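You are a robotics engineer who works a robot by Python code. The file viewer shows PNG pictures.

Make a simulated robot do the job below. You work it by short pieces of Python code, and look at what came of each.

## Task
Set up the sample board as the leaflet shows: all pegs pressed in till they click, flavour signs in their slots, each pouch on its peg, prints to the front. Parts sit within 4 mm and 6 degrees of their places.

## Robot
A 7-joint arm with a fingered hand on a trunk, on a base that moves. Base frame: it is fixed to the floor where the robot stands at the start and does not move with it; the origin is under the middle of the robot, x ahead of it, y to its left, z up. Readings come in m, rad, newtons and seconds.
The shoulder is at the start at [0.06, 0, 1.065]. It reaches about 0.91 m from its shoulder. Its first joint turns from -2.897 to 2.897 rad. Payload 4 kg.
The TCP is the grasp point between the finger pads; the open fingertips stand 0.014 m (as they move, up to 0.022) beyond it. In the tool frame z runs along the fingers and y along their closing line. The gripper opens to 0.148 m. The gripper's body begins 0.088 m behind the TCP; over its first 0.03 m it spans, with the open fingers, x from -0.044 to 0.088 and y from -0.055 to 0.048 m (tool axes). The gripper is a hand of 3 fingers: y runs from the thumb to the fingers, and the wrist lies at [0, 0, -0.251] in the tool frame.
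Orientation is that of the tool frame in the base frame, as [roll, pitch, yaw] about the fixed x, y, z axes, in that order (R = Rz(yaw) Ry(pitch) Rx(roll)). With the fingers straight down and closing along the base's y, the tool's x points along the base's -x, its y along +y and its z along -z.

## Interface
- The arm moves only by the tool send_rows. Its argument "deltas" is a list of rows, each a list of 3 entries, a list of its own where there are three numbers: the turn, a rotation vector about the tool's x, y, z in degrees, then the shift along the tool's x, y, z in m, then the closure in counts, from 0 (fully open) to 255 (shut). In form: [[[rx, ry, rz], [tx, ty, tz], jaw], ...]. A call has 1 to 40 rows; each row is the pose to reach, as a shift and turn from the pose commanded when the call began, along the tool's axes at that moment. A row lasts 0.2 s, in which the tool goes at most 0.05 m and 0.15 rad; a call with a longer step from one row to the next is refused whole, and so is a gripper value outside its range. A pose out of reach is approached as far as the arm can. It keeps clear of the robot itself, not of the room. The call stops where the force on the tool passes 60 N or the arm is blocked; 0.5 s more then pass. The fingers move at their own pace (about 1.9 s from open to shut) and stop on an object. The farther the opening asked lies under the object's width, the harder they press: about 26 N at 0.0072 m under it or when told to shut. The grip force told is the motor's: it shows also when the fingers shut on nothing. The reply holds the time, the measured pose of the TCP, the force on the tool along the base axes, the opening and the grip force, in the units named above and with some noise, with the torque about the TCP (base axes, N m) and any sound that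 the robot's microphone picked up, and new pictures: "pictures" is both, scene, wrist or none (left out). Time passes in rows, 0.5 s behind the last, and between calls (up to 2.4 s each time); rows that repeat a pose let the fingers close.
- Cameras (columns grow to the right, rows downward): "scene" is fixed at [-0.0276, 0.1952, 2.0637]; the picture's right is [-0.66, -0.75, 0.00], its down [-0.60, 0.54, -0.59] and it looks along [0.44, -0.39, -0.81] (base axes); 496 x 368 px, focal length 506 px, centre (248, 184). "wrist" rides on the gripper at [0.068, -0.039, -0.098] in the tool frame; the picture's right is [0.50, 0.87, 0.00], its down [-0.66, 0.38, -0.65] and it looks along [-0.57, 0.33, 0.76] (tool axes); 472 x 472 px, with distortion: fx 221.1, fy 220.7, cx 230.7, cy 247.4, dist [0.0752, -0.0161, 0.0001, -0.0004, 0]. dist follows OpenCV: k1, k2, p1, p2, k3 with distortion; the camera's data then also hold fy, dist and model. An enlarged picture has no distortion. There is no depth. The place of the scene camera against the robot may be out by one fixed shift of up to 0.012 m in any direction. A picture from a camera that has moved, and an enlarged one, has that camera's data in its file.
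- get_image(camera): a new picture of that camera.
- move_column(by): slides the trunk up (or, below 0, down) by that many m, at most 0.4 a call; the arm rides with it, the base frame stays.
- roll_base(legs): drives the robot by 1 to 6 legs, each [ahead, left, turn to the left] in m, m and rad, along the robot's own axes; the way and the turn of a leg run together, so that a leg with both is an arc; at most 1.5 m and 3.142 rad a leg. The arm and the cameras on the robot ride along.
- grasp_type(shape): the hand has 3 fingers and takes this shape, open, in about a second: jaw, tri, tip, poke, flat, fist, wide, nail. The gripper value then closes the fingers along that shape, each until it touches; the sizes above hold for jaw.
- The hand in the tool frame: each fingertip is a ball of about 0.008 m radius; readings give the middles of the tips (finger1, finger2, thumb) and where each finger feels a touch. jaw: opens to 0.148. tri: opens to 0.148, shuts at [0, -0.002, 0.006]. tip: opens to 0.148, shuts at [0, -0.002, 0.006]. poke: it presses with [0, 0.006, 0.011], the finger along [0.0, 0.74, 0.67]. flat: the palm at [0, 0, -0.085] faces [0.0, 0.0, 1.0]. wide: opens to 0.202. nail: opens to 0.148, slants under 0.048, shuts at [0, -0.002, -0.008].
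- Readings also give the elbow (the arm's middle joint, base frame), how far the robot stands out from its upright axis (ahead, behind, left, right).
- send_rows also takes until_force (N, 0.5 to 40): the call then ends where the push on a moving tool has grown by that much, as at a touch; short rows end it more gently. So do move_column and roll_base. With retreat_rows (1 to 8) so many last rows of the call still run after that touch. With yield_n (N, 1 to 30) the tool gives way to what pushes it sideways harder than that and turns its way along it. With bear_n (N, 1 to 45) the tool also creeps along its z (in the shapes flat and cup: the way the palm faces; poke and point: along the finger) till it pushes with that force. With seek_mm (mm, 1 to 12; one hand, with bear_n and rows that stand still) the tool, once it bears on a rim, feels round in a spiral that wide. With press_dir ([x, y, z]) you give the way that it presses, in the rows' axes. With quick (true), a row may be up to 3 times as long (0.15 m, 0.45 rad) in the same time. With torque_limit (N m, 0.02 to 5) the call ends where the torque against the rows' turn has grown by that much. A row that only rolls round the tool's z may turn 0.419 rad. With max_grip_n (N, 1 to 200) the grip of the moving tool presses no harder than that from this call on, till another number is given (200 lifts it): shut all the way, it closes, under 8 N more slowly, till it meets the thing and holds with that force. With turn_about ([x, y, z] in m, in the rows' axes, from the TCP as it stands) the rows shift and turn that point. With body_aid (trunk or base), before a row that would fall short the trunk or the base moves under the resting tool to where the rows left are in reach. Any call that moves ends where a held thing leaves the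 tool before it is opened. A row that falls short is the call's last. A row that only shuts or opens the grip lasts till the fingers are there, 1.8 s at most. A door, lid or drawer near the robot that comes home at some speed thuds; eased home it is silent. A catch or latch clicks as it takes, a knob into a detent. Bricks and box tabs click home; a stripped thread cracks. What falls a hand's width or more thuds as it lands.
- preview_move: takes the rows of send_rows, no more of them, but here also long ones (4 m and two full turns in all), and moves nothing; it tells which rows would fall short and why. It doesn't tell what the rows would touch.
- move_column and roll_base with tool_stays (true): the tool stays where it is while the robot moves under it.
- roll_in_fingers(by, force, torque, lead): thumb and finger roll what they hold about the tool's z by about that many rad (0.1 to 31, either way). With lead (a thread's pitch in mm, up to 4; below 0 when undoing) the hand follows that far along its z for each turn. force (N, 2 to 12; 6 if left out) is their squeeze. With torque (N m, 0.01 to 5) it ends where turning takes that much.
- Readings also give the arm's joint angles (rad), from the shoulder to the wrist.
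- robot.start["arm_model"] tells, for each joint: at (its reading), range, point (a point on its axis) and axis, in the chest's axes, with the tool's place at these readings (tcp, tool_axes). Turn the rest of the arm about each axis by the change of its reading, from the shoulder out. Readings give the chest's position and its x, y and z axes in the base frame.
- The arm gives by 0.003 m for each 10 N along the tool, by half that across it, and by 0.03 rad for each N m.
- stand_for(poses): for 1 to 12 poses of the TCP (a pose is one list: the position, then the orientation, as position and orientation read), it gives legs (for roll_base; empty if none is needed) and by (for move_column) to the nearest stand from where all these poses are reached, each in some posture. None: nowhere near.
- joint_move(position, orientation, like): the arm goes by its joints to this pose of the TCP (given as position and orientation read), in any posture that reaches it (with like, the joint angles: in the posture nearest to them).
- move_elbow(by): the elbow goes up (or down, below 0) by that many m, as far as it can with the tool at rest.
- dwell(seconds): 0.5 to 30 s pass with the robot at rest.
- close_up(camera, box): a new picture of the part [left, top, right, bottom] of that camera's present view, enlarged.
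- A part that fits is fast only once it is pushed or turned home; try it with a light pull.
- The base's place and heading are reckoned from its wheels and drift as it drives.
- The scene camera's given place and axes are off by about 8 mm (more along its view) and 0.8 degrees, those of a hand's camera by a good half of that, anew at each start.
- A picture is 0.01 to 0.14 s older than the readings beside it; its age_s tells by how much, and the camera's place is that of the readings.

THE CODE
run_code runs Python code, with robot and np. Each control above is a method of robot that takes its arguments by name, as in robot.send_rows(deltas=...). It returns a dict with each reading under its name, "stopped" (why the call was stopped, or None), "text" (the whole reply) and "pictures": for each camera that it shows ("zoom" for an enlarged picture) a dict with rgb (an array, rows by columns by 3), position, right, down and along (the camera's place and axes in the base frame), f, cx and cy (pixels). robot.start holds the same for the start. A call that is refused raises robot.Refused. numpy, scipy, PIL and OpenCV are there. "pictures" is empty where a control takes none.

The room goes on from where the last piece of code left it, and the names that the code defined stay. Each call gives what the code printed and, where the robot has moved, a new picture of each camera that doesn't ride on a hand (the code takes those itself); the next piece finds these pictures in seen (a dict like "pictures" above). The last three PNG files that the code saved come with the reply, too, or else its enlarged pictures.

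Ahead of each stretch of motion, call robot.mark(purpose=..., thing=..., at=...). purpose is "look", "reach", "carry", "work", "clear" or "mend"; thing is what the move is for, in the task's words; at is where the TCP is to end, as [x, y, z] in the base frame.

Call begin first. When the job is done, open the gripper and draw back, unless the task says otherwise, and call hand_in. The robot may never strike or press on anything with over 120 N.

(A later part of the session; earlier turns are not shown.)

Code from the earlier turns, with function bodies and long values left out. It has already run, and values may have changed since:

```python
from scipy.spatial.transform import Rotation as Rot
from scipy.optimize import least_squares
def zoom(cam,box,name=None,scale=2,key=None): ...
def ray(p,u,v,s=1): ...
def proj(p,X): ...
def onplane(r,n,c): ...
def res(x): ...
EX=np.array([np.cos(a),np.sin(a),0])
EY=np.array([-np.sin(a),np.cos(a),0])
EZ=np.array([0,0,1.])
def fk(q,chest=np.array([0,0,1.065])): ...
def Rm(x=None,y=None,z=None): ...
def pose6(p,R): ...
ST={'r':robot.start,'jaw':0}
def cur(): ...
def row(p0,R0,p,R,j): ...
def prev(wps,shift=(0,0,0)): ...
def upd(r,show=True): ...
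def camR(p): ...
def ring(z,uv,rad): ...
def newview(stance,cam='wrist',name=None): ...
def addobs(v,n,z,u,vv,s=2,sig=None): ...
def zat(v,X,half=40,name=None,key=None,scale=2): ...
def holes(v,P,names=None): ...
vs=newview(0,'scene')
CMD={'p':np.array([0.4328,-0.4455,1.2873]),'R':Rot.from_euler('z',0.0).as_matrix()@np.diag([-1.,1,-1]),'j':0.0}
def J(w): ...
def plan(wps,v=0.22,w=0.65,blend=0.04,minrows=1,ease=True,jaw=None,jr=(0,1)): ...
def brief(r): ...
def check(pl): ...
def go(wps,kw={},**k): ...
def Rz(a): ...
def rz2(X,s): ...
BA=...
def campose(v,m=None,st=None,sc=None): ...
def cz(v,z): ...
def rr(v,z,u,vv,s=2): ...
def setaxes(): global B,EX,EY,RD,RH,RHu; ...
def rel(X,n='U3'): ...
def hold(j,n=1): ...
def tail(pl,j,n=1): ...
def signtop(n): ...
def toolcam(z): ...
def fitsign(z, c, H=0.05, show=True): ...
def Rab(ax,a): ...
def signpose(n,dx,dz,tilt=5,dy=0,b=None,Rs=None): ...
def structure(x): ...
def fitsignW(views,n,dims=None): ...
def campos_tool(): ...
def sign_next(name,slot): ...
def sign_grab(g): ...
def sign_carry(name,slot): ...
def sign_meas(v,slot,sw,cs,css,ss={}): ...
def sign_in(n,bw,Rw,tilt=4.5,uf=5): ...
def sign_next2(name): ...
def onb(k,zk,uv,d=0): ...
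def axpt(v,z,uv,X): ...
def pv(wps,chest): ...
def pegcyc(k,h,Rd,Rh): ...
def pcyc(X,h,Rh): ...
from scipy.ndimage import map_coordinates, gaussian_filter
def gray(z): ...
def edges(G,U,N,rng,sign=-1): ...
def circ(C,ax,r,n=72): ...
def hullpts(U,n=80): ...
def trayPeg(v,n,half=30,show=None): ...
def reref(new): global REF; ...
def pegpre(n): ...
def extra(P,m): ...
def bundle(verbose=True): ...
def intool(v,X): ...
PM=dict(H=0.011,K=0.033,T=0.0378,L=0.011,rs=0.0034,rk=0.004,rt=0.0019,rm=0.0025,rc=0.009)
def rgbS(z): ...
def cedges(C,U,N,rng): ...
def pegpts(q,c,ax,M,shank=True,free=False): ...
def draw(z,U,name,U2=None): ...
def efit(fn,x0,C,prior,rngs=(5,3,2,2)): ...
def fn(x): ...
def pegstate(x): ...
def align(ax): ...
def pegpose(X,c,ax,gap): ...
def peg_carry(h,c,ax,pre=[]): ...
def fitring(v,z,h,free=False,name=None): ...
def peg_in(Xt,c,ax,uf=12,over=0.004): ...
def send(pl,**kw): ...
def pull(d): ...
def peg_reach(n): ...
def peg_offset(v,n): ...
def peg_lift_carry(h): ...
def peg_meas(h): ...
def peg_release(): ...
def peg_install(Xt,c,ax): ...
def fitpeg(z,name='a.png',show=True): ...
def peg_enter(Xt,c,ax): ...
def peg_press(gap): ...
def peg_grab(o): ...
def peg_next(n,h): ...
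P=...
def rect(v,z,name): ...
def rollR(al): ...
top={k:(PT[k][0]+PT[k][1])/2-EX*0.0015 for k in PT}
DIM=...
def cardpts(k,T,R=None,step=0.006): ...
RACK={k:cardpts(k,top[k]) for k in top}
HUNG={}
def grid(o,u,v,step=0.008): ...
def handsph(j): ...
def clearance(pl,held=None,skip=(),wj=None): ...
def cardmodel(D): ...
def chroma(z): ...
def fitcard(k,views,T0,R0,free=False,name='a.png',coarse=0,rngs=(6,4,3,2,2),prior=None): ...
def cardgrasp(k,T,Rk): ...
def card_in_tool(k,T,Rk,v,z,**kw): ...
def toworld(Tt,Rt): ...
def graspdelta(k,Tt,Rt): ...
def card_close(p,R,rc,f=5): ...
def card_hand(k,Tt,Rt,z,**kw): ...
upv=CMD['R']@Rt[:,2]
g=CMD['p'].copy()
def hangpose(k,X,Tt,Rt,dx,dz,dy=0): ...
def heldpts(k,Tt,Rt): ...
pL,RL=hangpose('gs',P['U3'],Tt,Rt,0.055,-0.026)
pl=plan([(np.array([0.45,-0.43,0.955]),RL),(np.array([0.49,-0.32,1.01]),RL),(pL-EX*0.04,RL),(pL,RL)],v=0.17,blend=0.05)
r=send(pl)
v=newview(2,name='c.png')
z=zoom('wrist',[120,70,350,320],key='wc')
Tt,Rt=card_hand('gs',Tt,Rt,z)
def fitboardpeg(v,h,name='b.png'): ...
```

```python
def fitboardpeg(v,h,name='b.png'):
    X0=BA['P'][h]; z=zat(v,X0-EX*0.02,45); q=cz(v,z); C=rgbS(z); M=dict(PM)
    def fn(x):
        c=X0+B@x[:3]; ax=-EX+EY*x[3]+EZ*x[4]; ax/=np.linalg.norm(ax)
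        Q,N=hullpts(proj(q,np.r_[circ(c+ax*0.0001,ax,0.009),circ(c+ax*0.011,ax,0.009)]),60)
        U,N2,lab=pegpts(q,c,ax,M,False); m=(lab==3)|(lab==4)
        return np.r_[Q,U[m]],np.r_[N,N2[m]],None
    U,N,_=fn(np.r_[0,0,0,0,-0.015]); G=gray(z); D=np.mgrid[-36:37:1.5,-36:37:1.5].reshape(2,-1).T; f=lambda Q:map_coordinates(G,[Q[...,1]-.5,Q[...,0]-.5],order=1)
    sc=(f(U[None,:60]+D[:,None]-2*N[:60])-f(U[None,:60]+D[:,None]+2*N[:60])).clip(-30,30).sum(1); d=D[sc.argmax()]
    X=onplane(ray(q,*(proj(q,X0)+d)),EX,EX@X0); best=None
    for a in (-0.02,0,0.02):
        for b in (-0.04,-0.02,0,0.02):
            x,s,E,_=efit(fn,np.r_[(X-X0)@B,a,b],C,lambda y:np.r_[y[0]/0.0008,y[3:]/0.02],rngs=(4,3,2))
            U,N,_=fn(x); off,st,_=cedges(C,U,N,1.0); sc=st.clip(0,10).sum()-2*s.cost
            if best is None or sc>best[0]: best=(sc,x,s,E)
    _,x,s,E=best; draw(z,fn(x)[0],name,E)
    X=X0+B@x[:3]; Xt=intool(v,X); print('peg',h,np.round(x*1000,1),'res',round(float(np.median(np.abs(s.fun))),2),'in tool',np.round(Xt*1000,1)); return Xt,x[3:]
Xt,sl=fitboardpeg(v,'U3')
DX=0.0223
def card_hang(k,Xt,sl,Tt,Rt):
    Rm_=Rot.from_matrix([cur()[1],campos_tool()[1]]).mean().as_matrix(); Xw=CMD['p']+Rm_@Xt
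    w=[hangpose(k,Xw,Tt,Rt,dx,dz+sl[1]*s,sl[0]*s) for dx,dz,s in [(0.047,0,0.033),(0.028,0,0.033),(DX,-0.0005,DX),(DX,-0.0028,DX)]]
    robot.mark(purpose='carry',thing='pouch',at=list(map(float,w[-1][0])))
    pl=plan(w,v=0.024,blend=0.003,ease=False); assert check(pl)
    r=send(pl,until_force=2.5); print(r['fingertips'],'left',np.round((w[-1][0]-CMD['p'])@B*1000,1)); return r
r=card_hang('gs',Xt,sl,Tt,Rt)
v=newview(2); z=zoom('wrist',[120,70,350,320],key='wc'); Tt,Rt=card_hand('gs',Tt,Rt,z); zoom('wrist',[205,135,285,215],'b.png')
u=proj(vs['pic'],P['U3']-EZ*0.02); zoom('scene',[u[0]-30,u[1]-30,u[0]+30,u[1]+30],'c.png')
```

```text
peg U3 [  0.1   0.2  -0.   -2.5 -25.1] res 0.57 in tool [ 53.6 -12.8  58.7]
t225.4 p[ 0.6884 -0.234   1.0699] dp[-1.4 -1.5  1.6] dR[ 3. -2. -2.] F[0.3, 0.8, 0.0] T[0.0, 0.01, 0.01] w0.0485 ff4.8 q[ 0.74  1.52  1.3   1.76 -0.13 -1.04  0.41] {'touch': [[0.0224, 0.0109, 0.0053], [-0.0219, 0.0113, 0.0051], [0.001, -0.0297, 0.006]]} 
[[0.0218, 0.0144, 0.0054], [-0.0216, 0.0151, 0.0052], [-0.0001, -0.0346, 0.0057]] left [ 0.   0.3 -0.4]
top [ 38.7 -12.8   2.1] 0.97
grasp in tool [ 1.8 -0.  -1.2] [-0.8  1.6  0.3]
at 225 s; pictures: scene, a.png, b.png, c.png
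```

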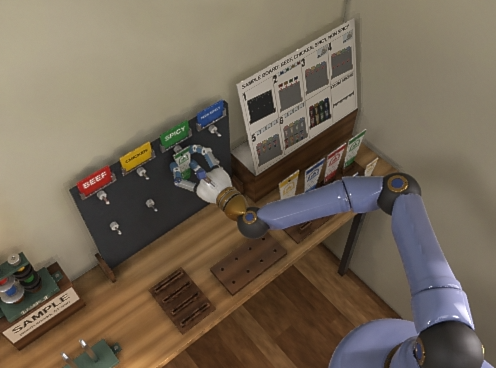

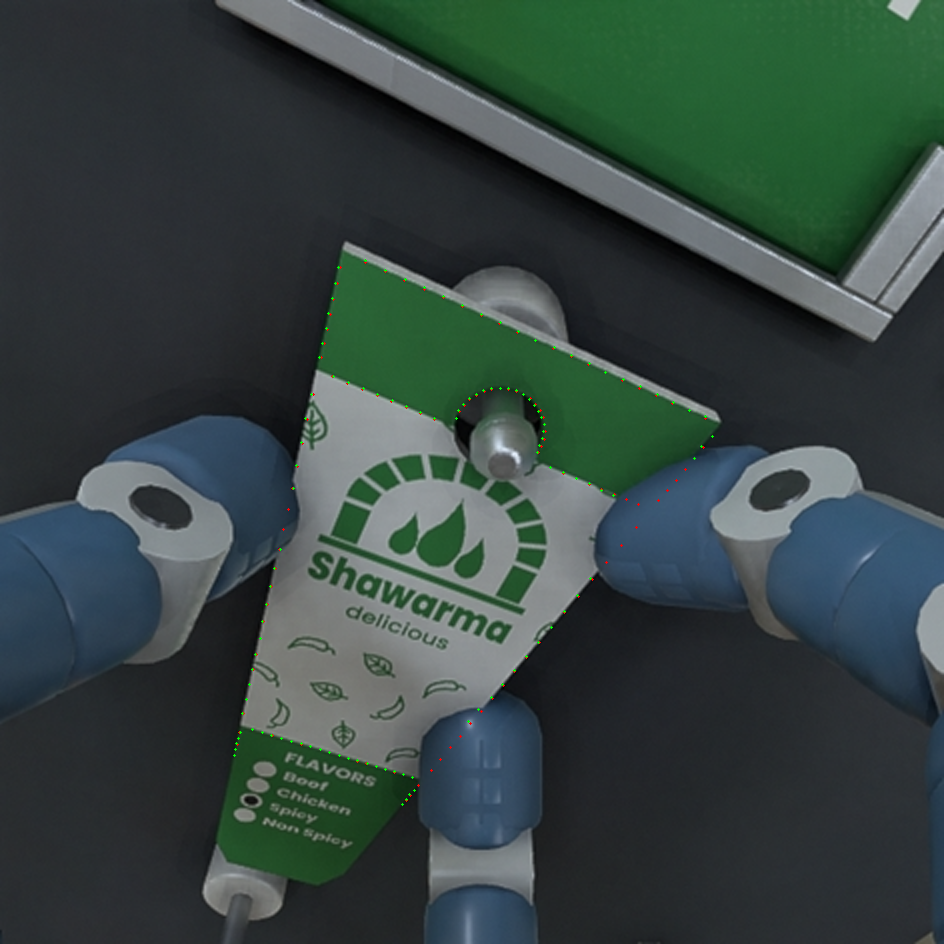

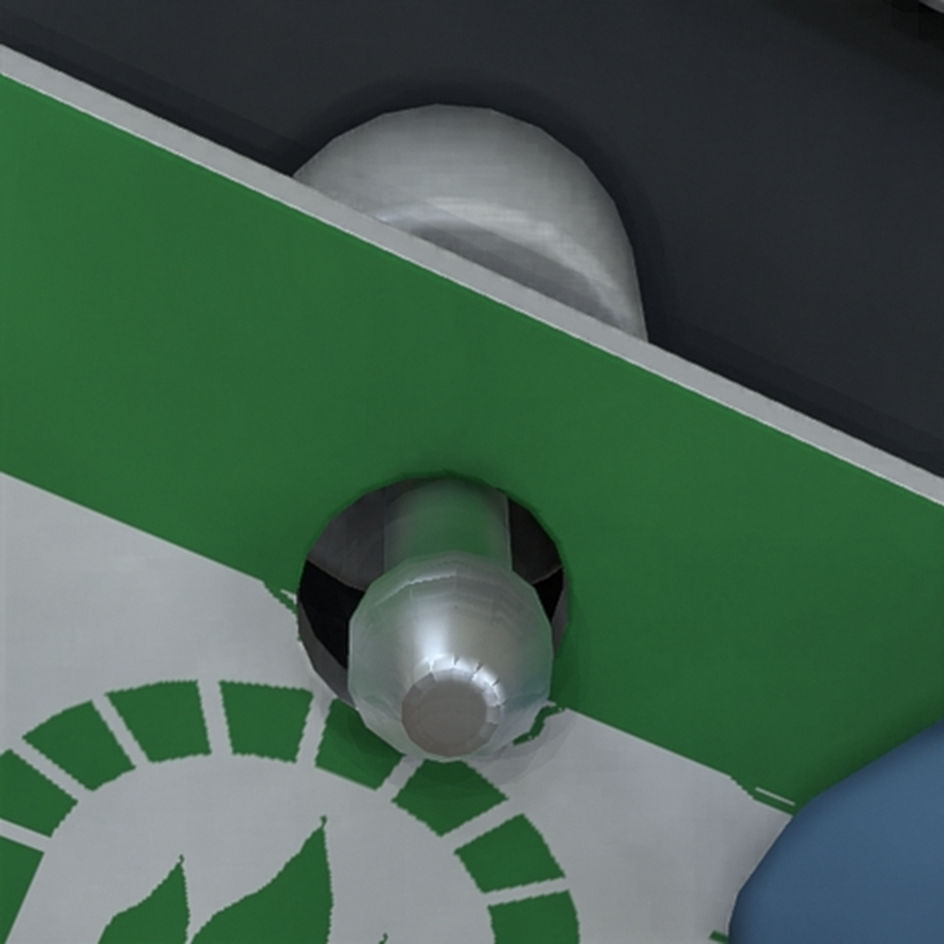

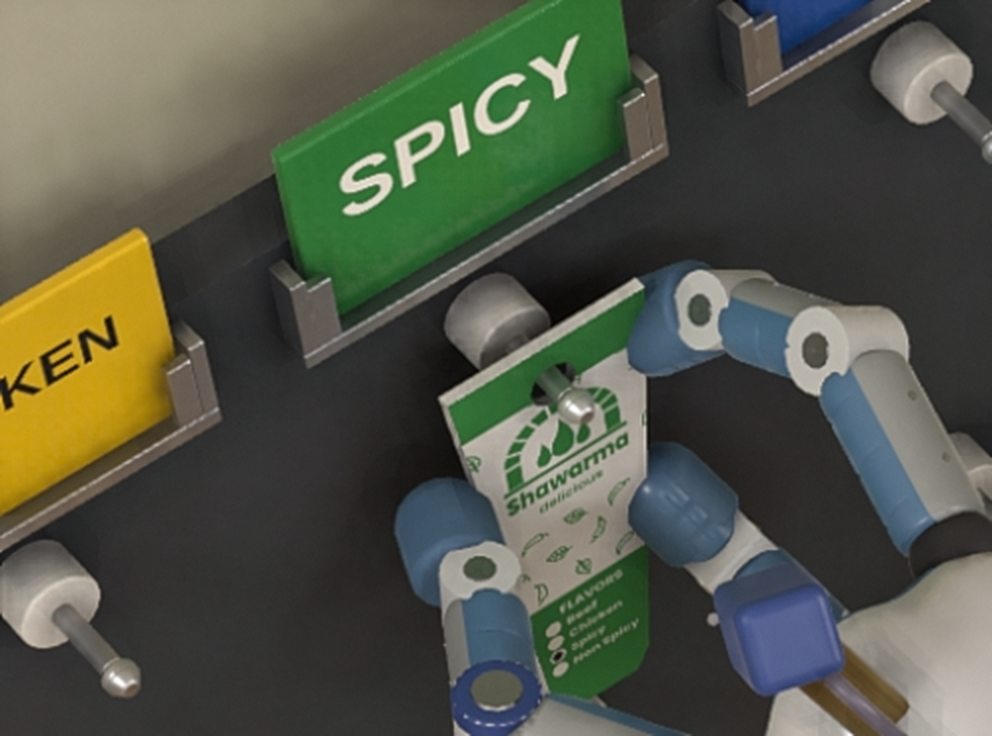

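```python
def card_release(k,wopen):
    p,R=CMD['p'].copy(),CMD['R'].copy(); j=J(wopen); q=p+R[:,1]*0.001
    robot.mark(purpose='clear',thing='pouch',at=list(map(float,q-EX*0.05)))
    return send([(p,R,j),(q,R,j)]+[(q-EX*d,R,j) for d in (0.006,0.02,0.037,0.05)])
def hungcheck(k,h,wrist=True,name='a.png'):
    D=DIM[k[1]]; X=BA['P'][h]; T0=X-EX*(DX+0.0015)+EZ*(D['hd']-0.0035); views=[]
    if wrist:
        v=newview(2); z=zat(v,T0-EZ*D['H']*0.33,115 if k[1]=='s' else 150); views=[(cz(v,z),z)]
    else:
        u=proj(vs['pic'],T0-EZ*D['H']*0.4); z=zoom('scene',[u[0]-30,u[1]-30,u[0]+30,u[1]+30]); views=[(cz(vs,z),z)]
    T,Rk,res_=fitcard(k,views,T0,B,coarse=24,name=name); hole=T+Rk@np.array([0.0015,0,-D['hd']])
    print('hung',k,'hole',rel(hole,h),'rot deg',np.round(np.degrees(Rot.from_matrix(B.T@Rk).as_rotvec()),1),res_); HUNG[k]=cardpts(k,T0+EX*0.0015); return T,Rk
r=card_release('gs',0.074); hungcheck('gs','U3')
u=proj(vs['pic'],P['U3']-EZ*0.02); zoom('scene',[u[0]-30,u[1]-30,u[0]+30,u[1]+30],'c.png')
```

```text
t228.0 p[ 0.6376 -0.2319  1.069 ] dp[-2.2  0.   0.4] dR[ 1. -2.  0.] F[-0.3, 0.1, 0.1] T[0.0, 0.0, 0.0] w0.0743 ff0.0 q[ 0.83  1.52  1.3   1.96 -0.15 -1.16  0.39] {} 
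hung gs hole [-21.5   0.6  -2.9] rot deg [-0.3 -1.7 -0.3] 0.31
at 228 s; pictures: scene, a.png, c.png
```

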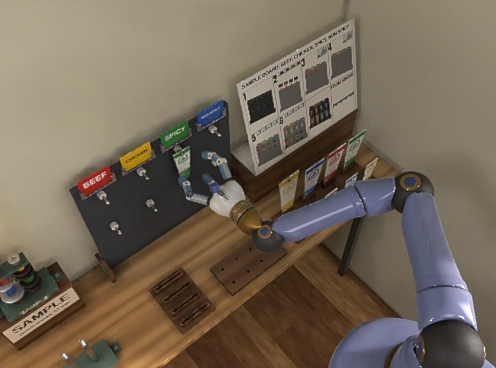

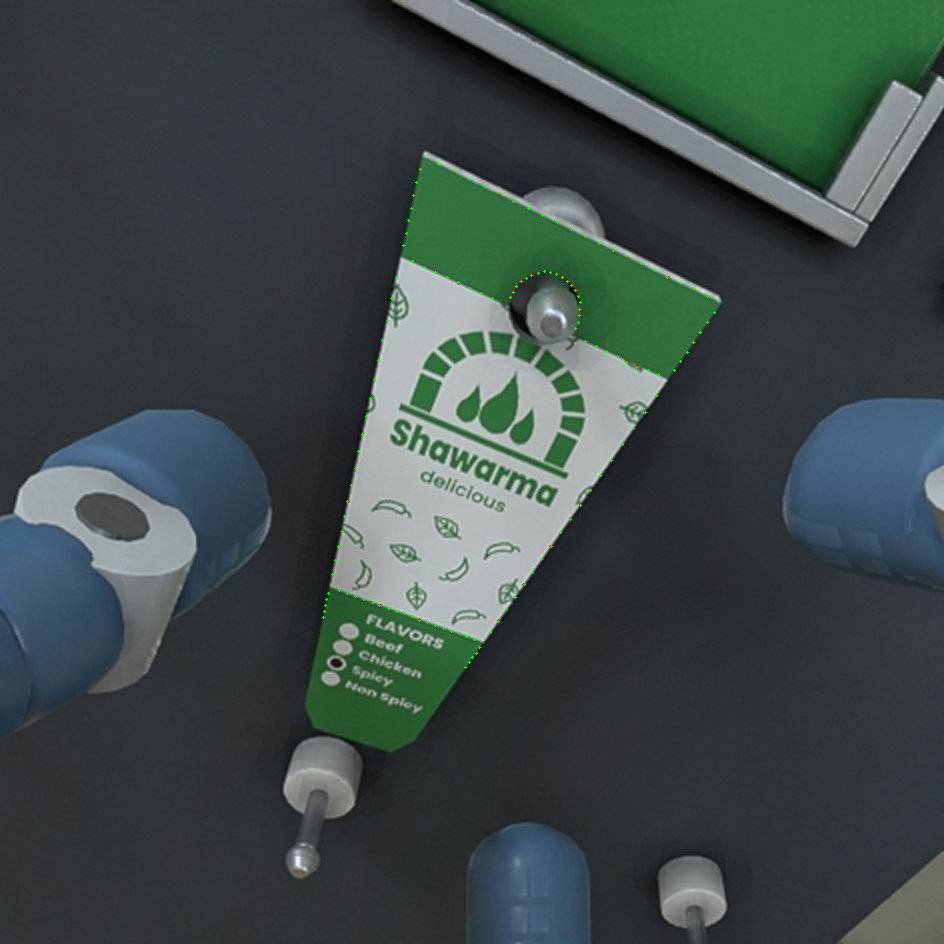

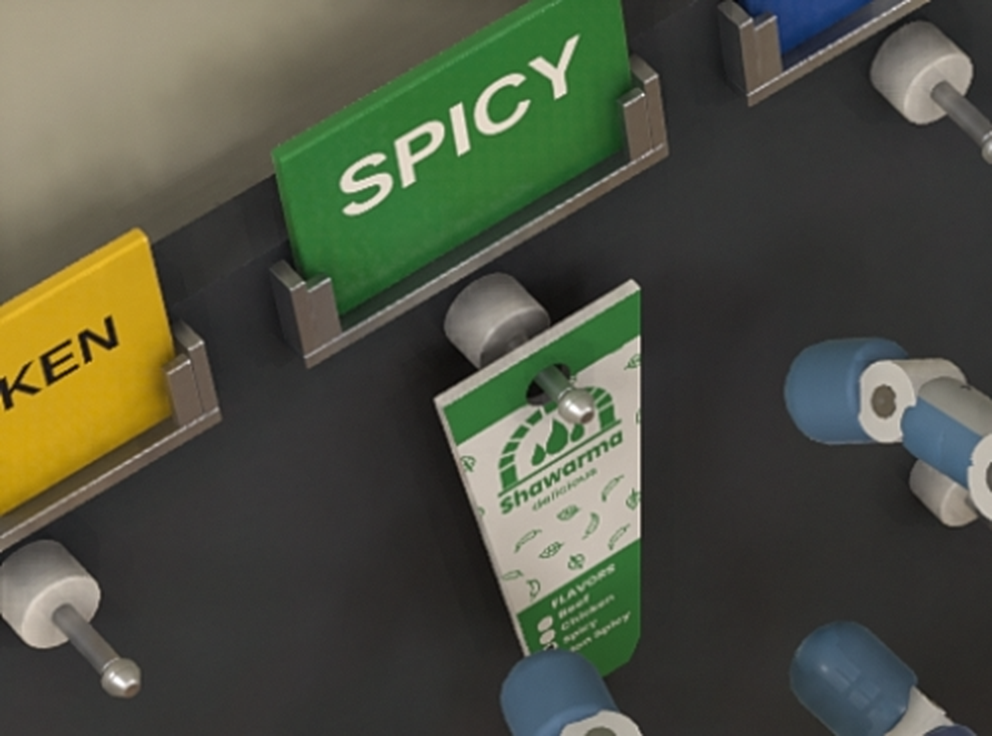

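```python
LEAN={k:-0.039 for k in top}
def card_pre(k,via,name):
    R0=Rab(EY,LEAN[k])@B; T0=top[k]-EX*0.0015+EZ*0.0007
    gp,gR,rc=cardgrasp(k,T0,R0); wo=2*(rc+0.006)-0.016
    pl=plan([(np.array(a),gR) for a in via]+[(gp-gR[:,2]*0.055+EZ*0.03,gR),(gp-gR[:,2]*0.045,gR)],v=0.2,blend=0.05,jaw=J(wo)); cl=clearance(pl); print(len(pl),cl)
    assert check(pl) and min(cl.values(),default=99)>5
    robot.mark(purpose='reach',thing=name,at=list(map(float,gp))); r=send(pl)
    v=newview(2); z=zat(v,T0-EZ*DIM[k[1]]['H']*0.33,115 if k[1]=='s' else 150); Tt,Rt,res_=card_in_tool(k,T0,R0,v,z,coarse=24); print('res',res_); graspdelta(k,Tt,Rt); return Tt,Rt
BOX={'s':[120,70,350,320],'l':[100,30,380,380]}
def card_in(k,Tt,Rt):
    Tw,Rw=toworld(Tt,Rt); gp,gR,rc=cardgrasp(k,Tw,Rw); go_=gp+gR[:,1]*0.0012
    pl=plan([(go_-gR[:,2]*0.025,gR),(go_,gR)],v=0.025,ease=False,blend=0.008); assert check(pl)
    r=send(pl,until_force=3); assert not r['stopped'] and not r.get('touch')
    z=zoom('wrist',BOX[k[1]],key='wc'); Tt,Rt=card_hand(k,gR.T@(Tw-go_),gR.T@Rw,z); p,R,rc=cardgrasp(k,Tt,Rt)
    assert np.linalg.norm(p)<0.004 and np.linalg.norm(Rot.from_matrix(R).as_rotvec())<0.035
    r=card_close(p,np.eye(3),rc); Tt=Tt-p
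    z=zoom('wrist',BOX[k[1]],key='wc'); Tt,Rt=card_hand(k,Tt,Rt,z); return r,Tt,Rt
Tt,Rt=card_pre('rs',[(0.52,-0.31,1.06),(0.41,-0.45,1.0)],'small beef pouch')
```

```text
15 {'table': 16.8}
t231.4 p[ 0.395  -0.5407  0.8614] dp[-0.7 -1.4 -0.5] dR[-1. -2.  2.] F[-0.6, 0.3, 0.7] T[0.02, 0.04, -0.01] w0.0724 ff0.1 q[ 1.77  1.7   0.69  1.92 -1.5  -0.89  1.22] {} 
res 0.27
grasp in tool [ 0.3 -0.5 44.3] [-0.4  0.2  0.1]
at 231 s; pictures: scene, a.png
```

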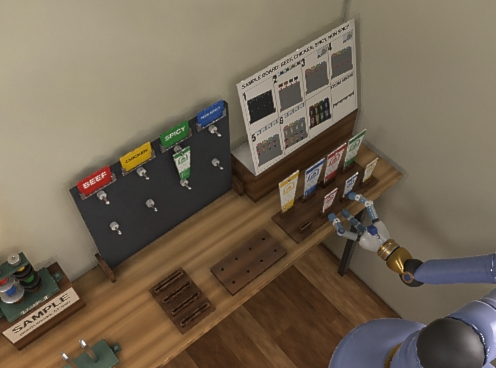

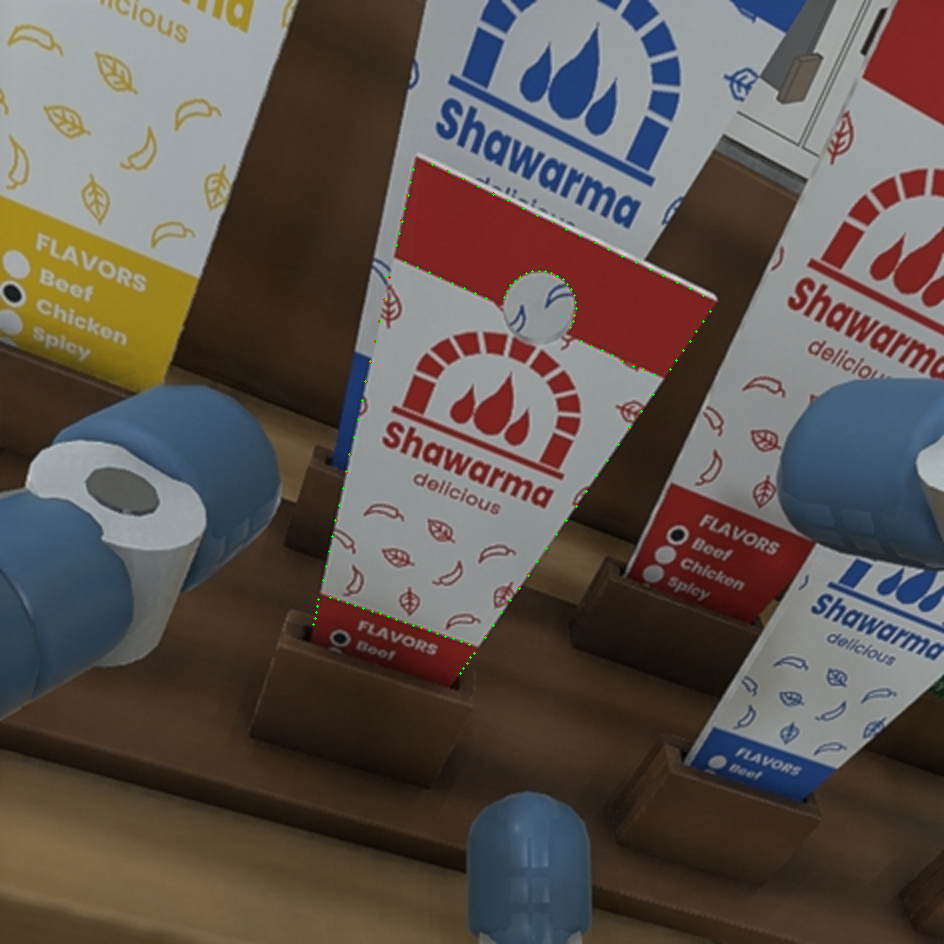

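```python
def card_carry(k,h,via,Tt,Rt,name,lift=0.04):
    RACK.pop(k,None); pL,RL=hangpose(k,BA['P'][h],Tt,Rt,0.055,-0.026); upv=CMD['R']@Rt[:,2]; g=CMD['p'].copy(); R=CMD['R'].copy()
    pl0=[(g+upv*d,R,255) for d in (0.003,0.01,0.02,0.032)]; sv=dict(CMD); CMD['p']=pl0[-1][0]
    pl=plan([(g+upv*(lift+0.012),R)]+[(np.array(a),RL) for a in via]+[(pL-EX*0.04,RL),(pL,RL)],v=0.17,blend=0.04)
    cl=clearance(pl,heldpts(k,Tt,Rt),wj=J(ST['r']['grip_width']+0.006)); CMD.update(sv); pl=pl0+pl; print(len(pl),cl)
    assert len(pl)<=40 and check(pl) and min(cl.values(),default=99)>2
    robot.mark(purpose='carry',thing=name,at=list(map(float,hangpose(k,BA['P'][h],Tt,Rt,DX,-0.003)[0])))
    r=send(pl); print(r['fingertips']); assert not r['stopped']
    v=newview(2); z=zoom('wrist',BOX[k[1]],key='wc'); Tt,Rt=card_hand(k,Tt,Rt,z); Xt,sl=fitboardpeg(v,h); return Tt,Rt,Xt,sl
def gripok(r): return r.get('touch') and all(t is not None and 0.002<t[2]<0.009 for t in r['touch'])
r,Tt,Rt=card_in('rs',Tt,Rt); assert gripok(r)
Tt,Rt,Xt,sl=card_carry('rs','U1',[(0.45,-0.48,0.965),(0.50,-0.30,1.01)],Tt,Rt,'small beef pouch')
```

```text
t233.7 p[ 0.438  -0.5425  0.8637] dp[-1.7 -1.  -0.2] dR[ 2. -4. -1.] F[0.2, -0.1, -0.9] T[-0.04, 0.02, 0.04] w0.0724 ff0.1 q[ 1.69  1.74  0.77  1.85 -1.42 -0.85  1.2 ] {} 
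top [ 36.8 -14.2   4.2] 0.96
grasp in tool [-0.  -1.2  0. ] [ 0.  0. -0.]
t235.4 p[ 0.4399 -0.5407  0.863 ] dp[ 0.4  0.1 -1.2] dR[ 2. -4. -2.] F[-0.8, 0.8, -0.2] T[0.0, 0.02, 0.0] w0.0536 ff0.1 q[ 1.68  1.75  0.77  1.85 -1.42 -0.85  1.2 ] {'mean force': [0.2, -0.02, -0.19], 'touch': [None, [-0.0228, 0.0073, 0.0053], None]} 
[[0.0314, 0.0176, 0.0058], [-0.023, 0.0142, 0.0061], [-0.0007, -0.0398, 0.0059]]
top [ 40.6 -17.8   4.5] 0.35
grasp in tool [ 4.1 -3.9  0.3] [-0.2  0.2 -1.5]
Traceback (most recent call last):
  File "code94", line 12, in <module>
    r,Tt,Rt=card_in('rs',Tt,Rt); assert gripok(r)
                                        ~~~~~~^^^
AssertionError
at 235 s; pictures: scene, a.png
```

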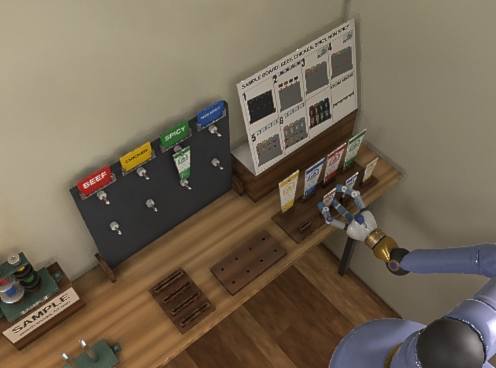

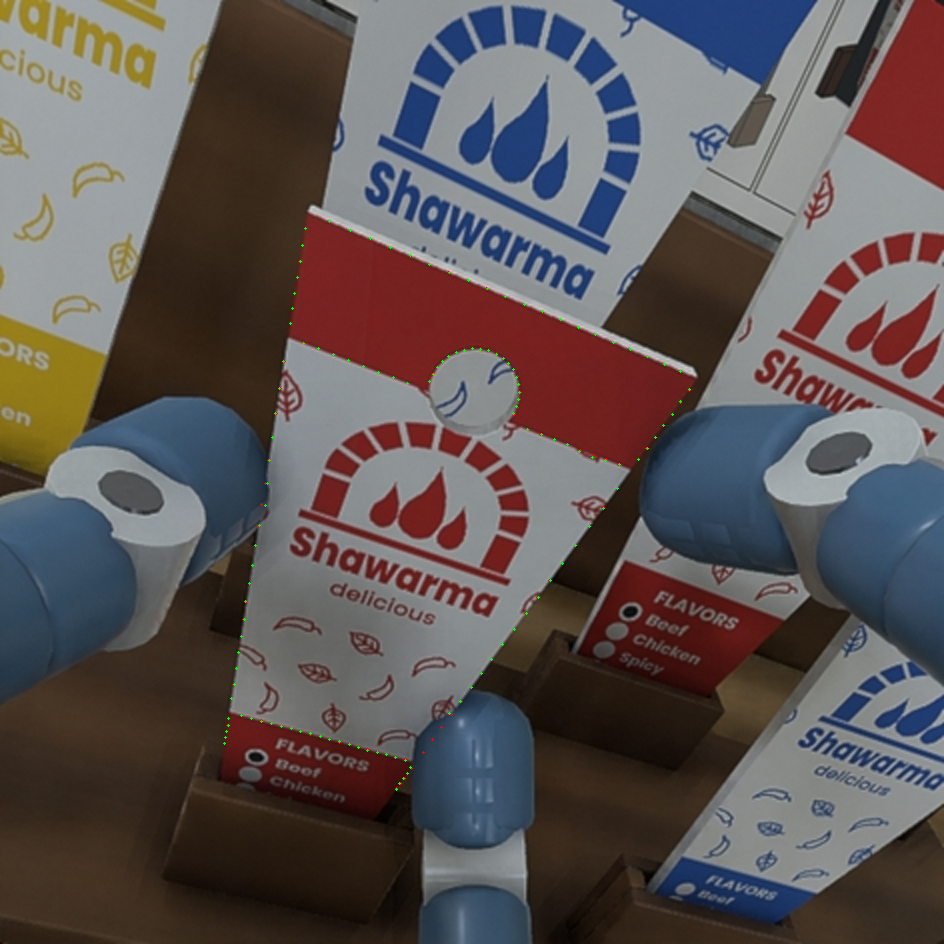

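```python
_ls=least_squares
def least_squares(f,x0,**k):
    x0=np.array(x0,float)
    if np.linalg.norm(x0)<2e-4: x0=x0+1e-4
    return _ls(f,x0,**k)
r=upd(robot.dwell(seconds=0.6),False); brief(r); print(r['fingertips'])
z=zoom('wrist',BOX['s'],key='wc'); Tt,Rt=card_hand('rs',Tt,Rt,z)
```

```text
t236.0 p[ 0.4399 -0.5408  0.8629] dp[ 0.   0.2 -1. ] dR[ 2. -4.  0.] F[0.1, -0.1, 0.8] T[0.01, -0.01, 0.0] w0.0496 ff0.1 q[ 1.68  1.75  0.77  1.85 -1.42 -0.85  1.2 ] {'mean force': [0.21, -0.27, 0.14], 'touch': [None, [-0.016, 0.0036, 0.0058], [0.001, -0.0371, 0.0056]]} 
[[0.0314, 0.0176, 0.0058], [-0.0157, 0.0096, 0.0056], [-0.0007, -0.0398, 0.0059]]
top [ 41.2 -16.3   4.1] 0.2
grasp in tool [ 5.  -1.5  0.5] [ 2.9 -0.2 -2.5]
at 236 s; pictures: scene, a.png
```

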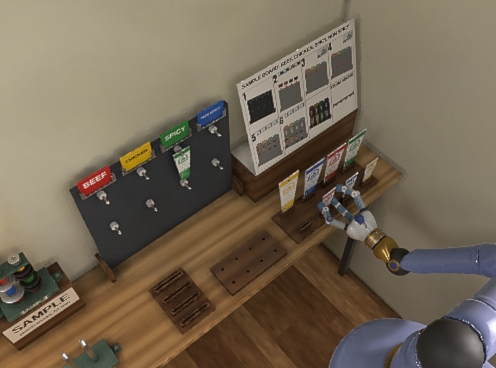

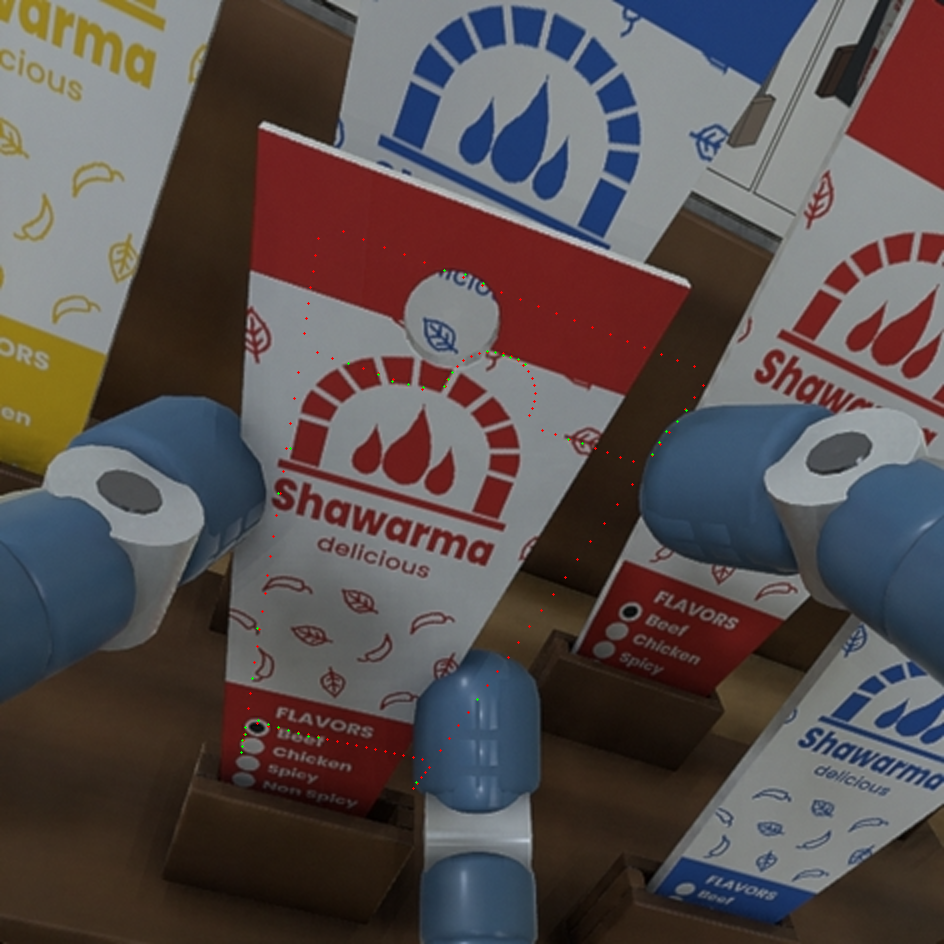

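```python
z=zoom('wrist',[100,40,370,330],'b.png',key='wc'); u=proj(vs['pic'],top['rs']-EZ*0.04); zoom('scene',[u[0]-30,u[1]-30,u[0]+30,u[1]+30],'c.png')
T_=np.array([0.0475,-0.0235,0.004]); R_=Rot.from_rotvec([0,0,-0.06]).as_matrix()@Rt
T_,R_,res_=fitcard('rs',[(toolcam(z),z)],T_,R_,coarse=30,rngs=(10,8,6,4,3,2,2)); print(T_,res_); graspdelta('rs',T_,R_)
```

```text
[ 0.0469 -0.0252  0.0035] 0.3
grasp in tool [11.2 -9.1 -0. ] [ 0.4  0.8 -4.9]
at 236 s; pictures: b.png, c.png, a.png
```

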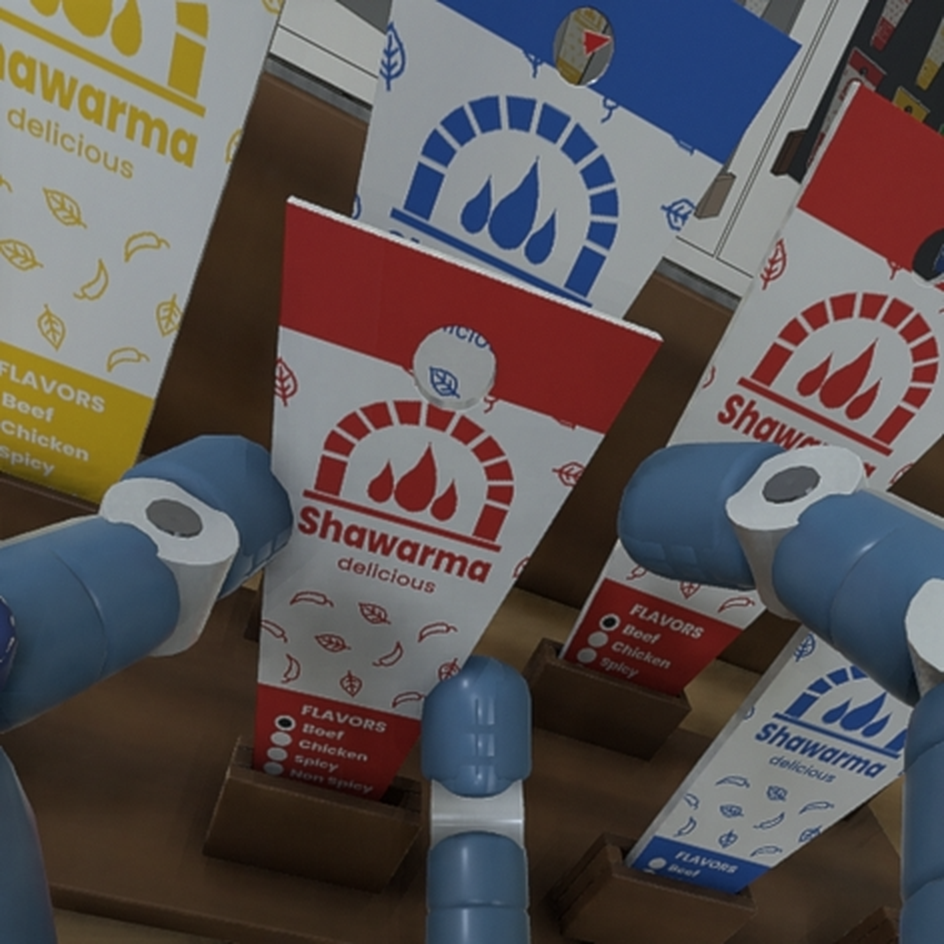

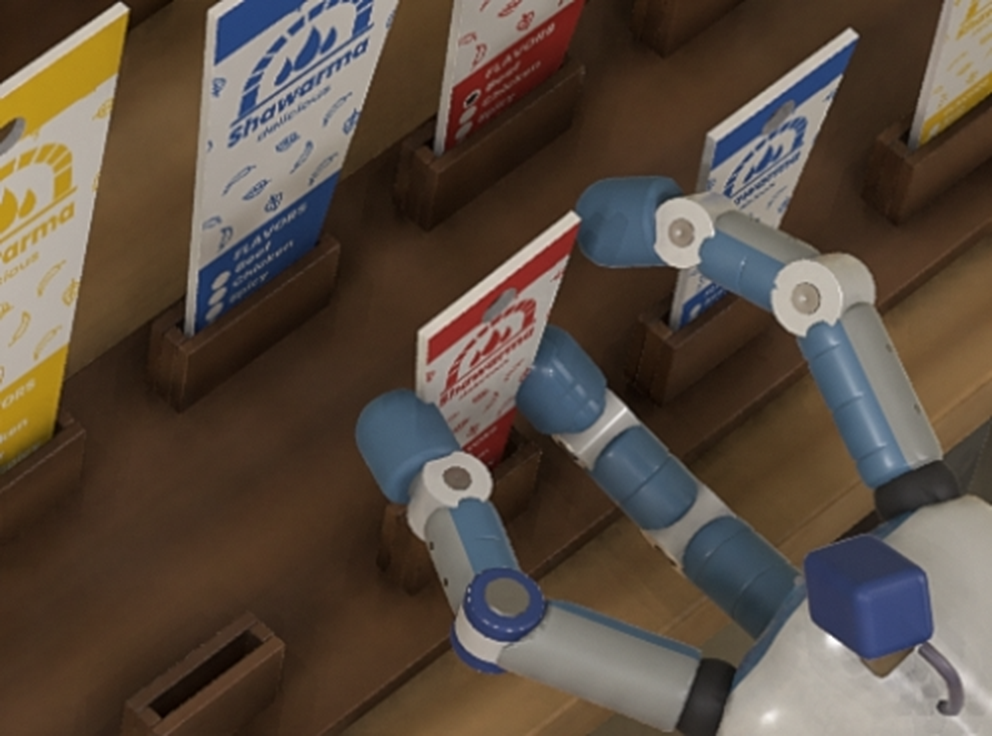

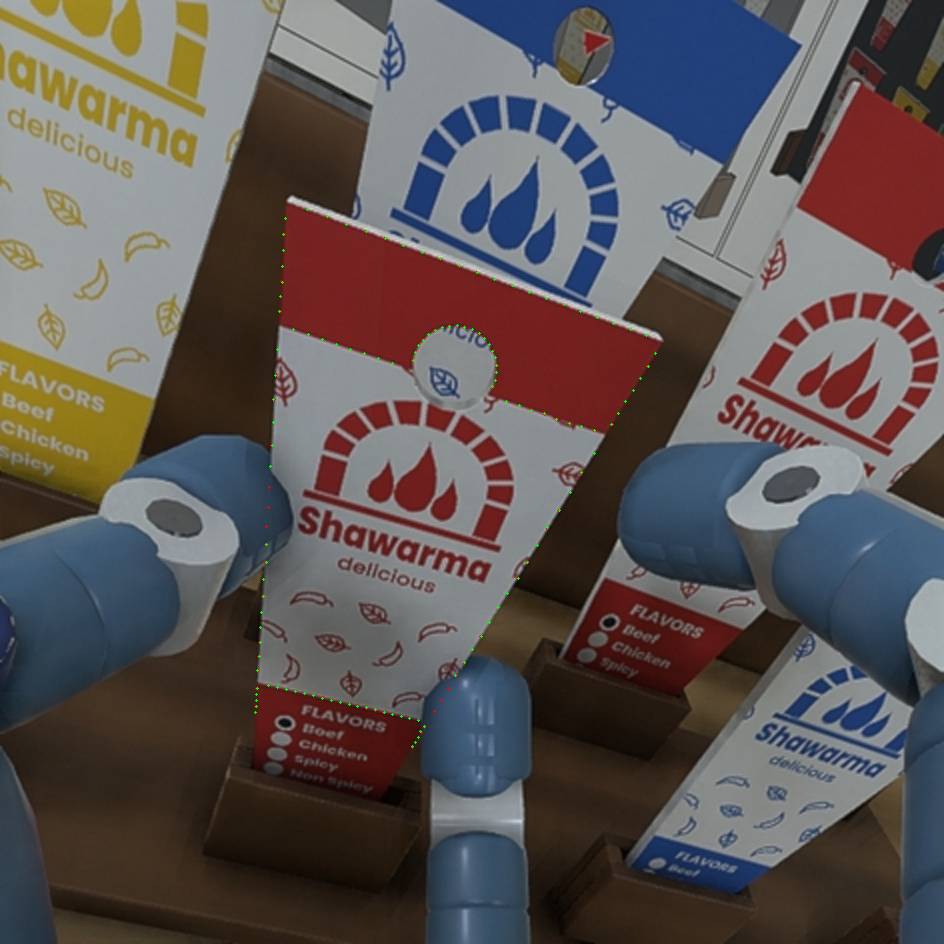

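```python
robot.mark(purpose='mend',thing='small beef pouch',at=list(map(float,CMD['p'])))
r=send(hold(J(0.071),2)); print(r['fingertips'])
z=zoom('wrist',BOX['s'],key='wc'); Tn=np.array([0.0368,-0.0135,0.0042]); Rn=np.array([[0,0.1059,0.9944],[0,-0.9944,0.1059],[1,0,0]]); Rn=cardgrasp('rs',np.zeros(3),np.eye(3))[1].T
Tt,Rt=card_hand('rs',Tn,Rn,z)
```

```text
t237.0 p[ 0.4399 -0.5406  0.8629] dp[ 0.   0.4 -1. ] dR[ 2. -4. -1.] F[-0.2, -0.5, 0.8] T[-0.02, 0.01, 0.0] w0.0716 ff0.0 q[ 1.68  1.75  0.77  1.85 -1.42 -0.85  1.2 ] {'mean force': [-0.04, -0.01, -0.06]} 
[[0.0368, 0.0214, 0.0054], [-0.0389, 0.0215, 0.0062], [-0.0001, -0.0424, 0.0065]]
top [ 36.9 -13.9   2. ] 0.33
grasp in tool [ 0.1 -0.7 -1.3] [ 0.4  1.2 -0.3]
at 237 s; pictures: scene, a.png
```

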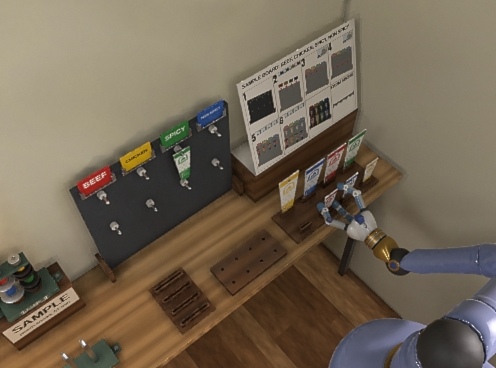

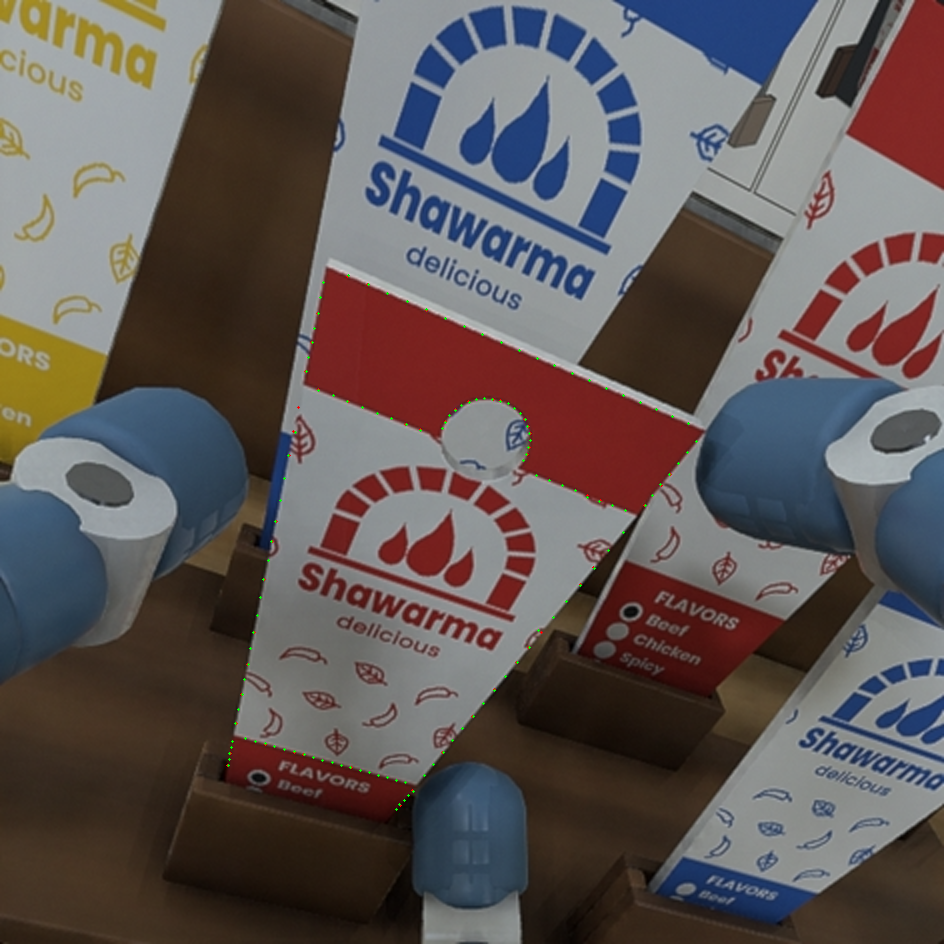

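```python
def card_close(p,R,rc,f=6):
    g=CMD['p']+CMD['R']@(p+np.array([0,0.0003,0])); Rg=CMD['R']@R; wc=2*rc-0.016
    r=send([(g,Rg,J(wc+0.008)),(g,Rg,J(wc-0.013)),(g,Rg,J(wc-0.013))],max_grip_n=f); print(r['fingertips']); return r
p,R,rc=cardgrasp('rs',Tt,Rt); r=card_close(p,R,rc)
z=zoom('wrist',BOX['s'],key='wc'); Tt,Rt=card_hand('rs',Tn,Rn,z)
```

```text
t238.6 p[ 0.4378 -0.5418  0.863 ] dp[-1.1 -1.2 -0.7] dR[2. 0. 1.] F[-0.3, 0.0, 0.1] T[-0.03, 0.04, -0.01] w0.0517 ff6.4 q[ 1.68  1.75  0.76  1.84 -1.45 -0.86  1.22] {'mean force': [-0.07, 0.12, 0.22], 'touch': [[0.0263, 0.0118, 0.0058], [-0.0252, 0.0122, 0.0054], [0.0015, -0.0296, 0.0059]]} 
[[0.026, 0.0167, 0.0051], [-0.0247, 0.0164, 0.0053], [-0.0005, -0.0353, 0.0062]]
top [ 37.5 -12.4   4.7] 0.4
grasp in tool [0.7 0.6 0.7] [-0.7  0.5 -0.1]
at 239 s; pictures: scene, a.png
```

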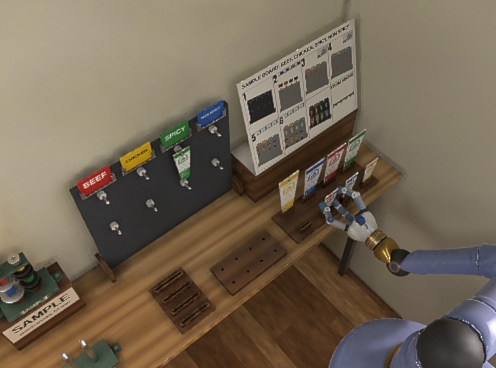

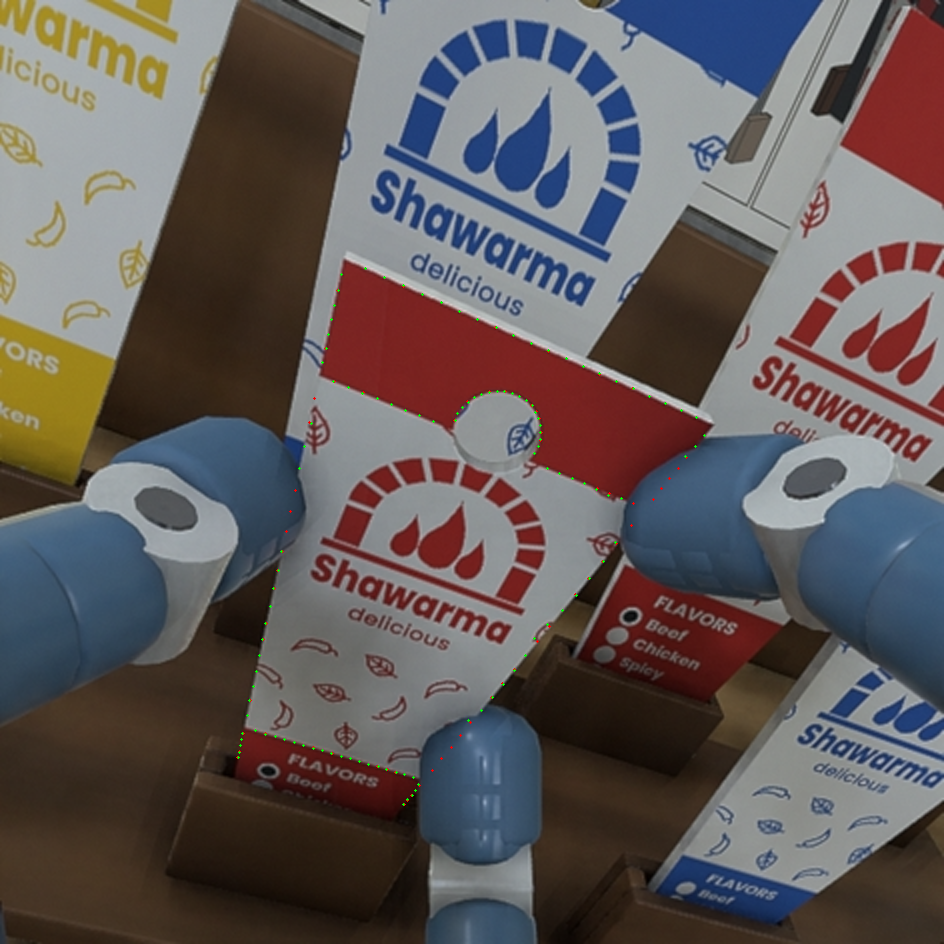

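```python
def card_carry(k,h,via,Tt,Rt,name,lift=0.04):
    RACK.pop(k,None); pL,RL=hangpose(k,BA['P'][h],Tt,Rt,0.055,-0.026); upv=CMD['R']@Rt[:,2]; g=CMD['p'].copy(); R=CMD['R'].copy()
    pl0=[(g+upv*d,R,CMD['j']) for d in (0.003,0.01,0.02,0.032)]; sv=dict(CMD); CMD['p']=pl0[-1][0]
    pl=plan([(g+upv*(lift+0.012),R)]+[(np.array(a),RL) for a in via]+[(pL-EX*0.04,RL),(pL,RL)],v=0.17,blend=0.04)
    cl=clearance(pl,heldpts(k,Tt,Rt),wj=J(ST['r']['grip_width']+0.006)); CMD.update(sv); pl=pl0+pl; print(len(pl),cl)
    assert len(pl)<=40 and check(pl) and min(cl.values(),default=99)>2
    robot.mark(purpose='carry',thing=name,at=list(map(float,hangpose(k,BA['P'][h],Tt,Rt,DX,-0.003)[0])))
    r=send(pl); print(r['fingertips']); assert not r['stopped']
    v=newview(2); z=zoom('wrist',BOX[k[1]],key='wc'); Tt,Rt=card_hand(k,Tt,Rt,z); Xt,sl=fitboardpeg(v,h); return Tt,Rt,Xt,sl
Tt,Rt,Xt,sl=card_carry('rs','U1',[(0.45,-0.48,0.965),(0.50,-0.30,1.01)],Tt,Rt,'small beef pouch')
```

```text
25 {'pegs': 18.0, 'holders': 8.6}
t244.1 p[ 0.6632 -0.0144  1.0474] dp[-0.1 -0.4  0.3] dR[ 1.  3. -5.] F[0.4, -0.3, -0.1] T[-0.05, 0.0, -0.03] w0.0510 ff6.3 q[ 0.23  1.72  1.44  1.54 -0.16 -1.36  0.24] {'touch': [[0.024, 0.0106, 0.0051], [-0.0238, 0.0113, 0.0115], [0.0012, -0.0289, 0.006]]} 
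[[0.0241, 0.0166, 0.0044], [-0.0234, 0.0156, 0.0039], [-0.0005, -0.0353, 0.0062]]
top [ 37.9 -12.5   3.7] 0.56
grasp in tool [1.1 0.7 0.5] [ 1.   1.2 -0.1]
peg U1 [ 1.2 -1.2  0.7  0.  -2.7] res 0.58 in tool [ 51.8 -13.   62.2]
at 244 s; pictures: scene, a.png, b.png
```

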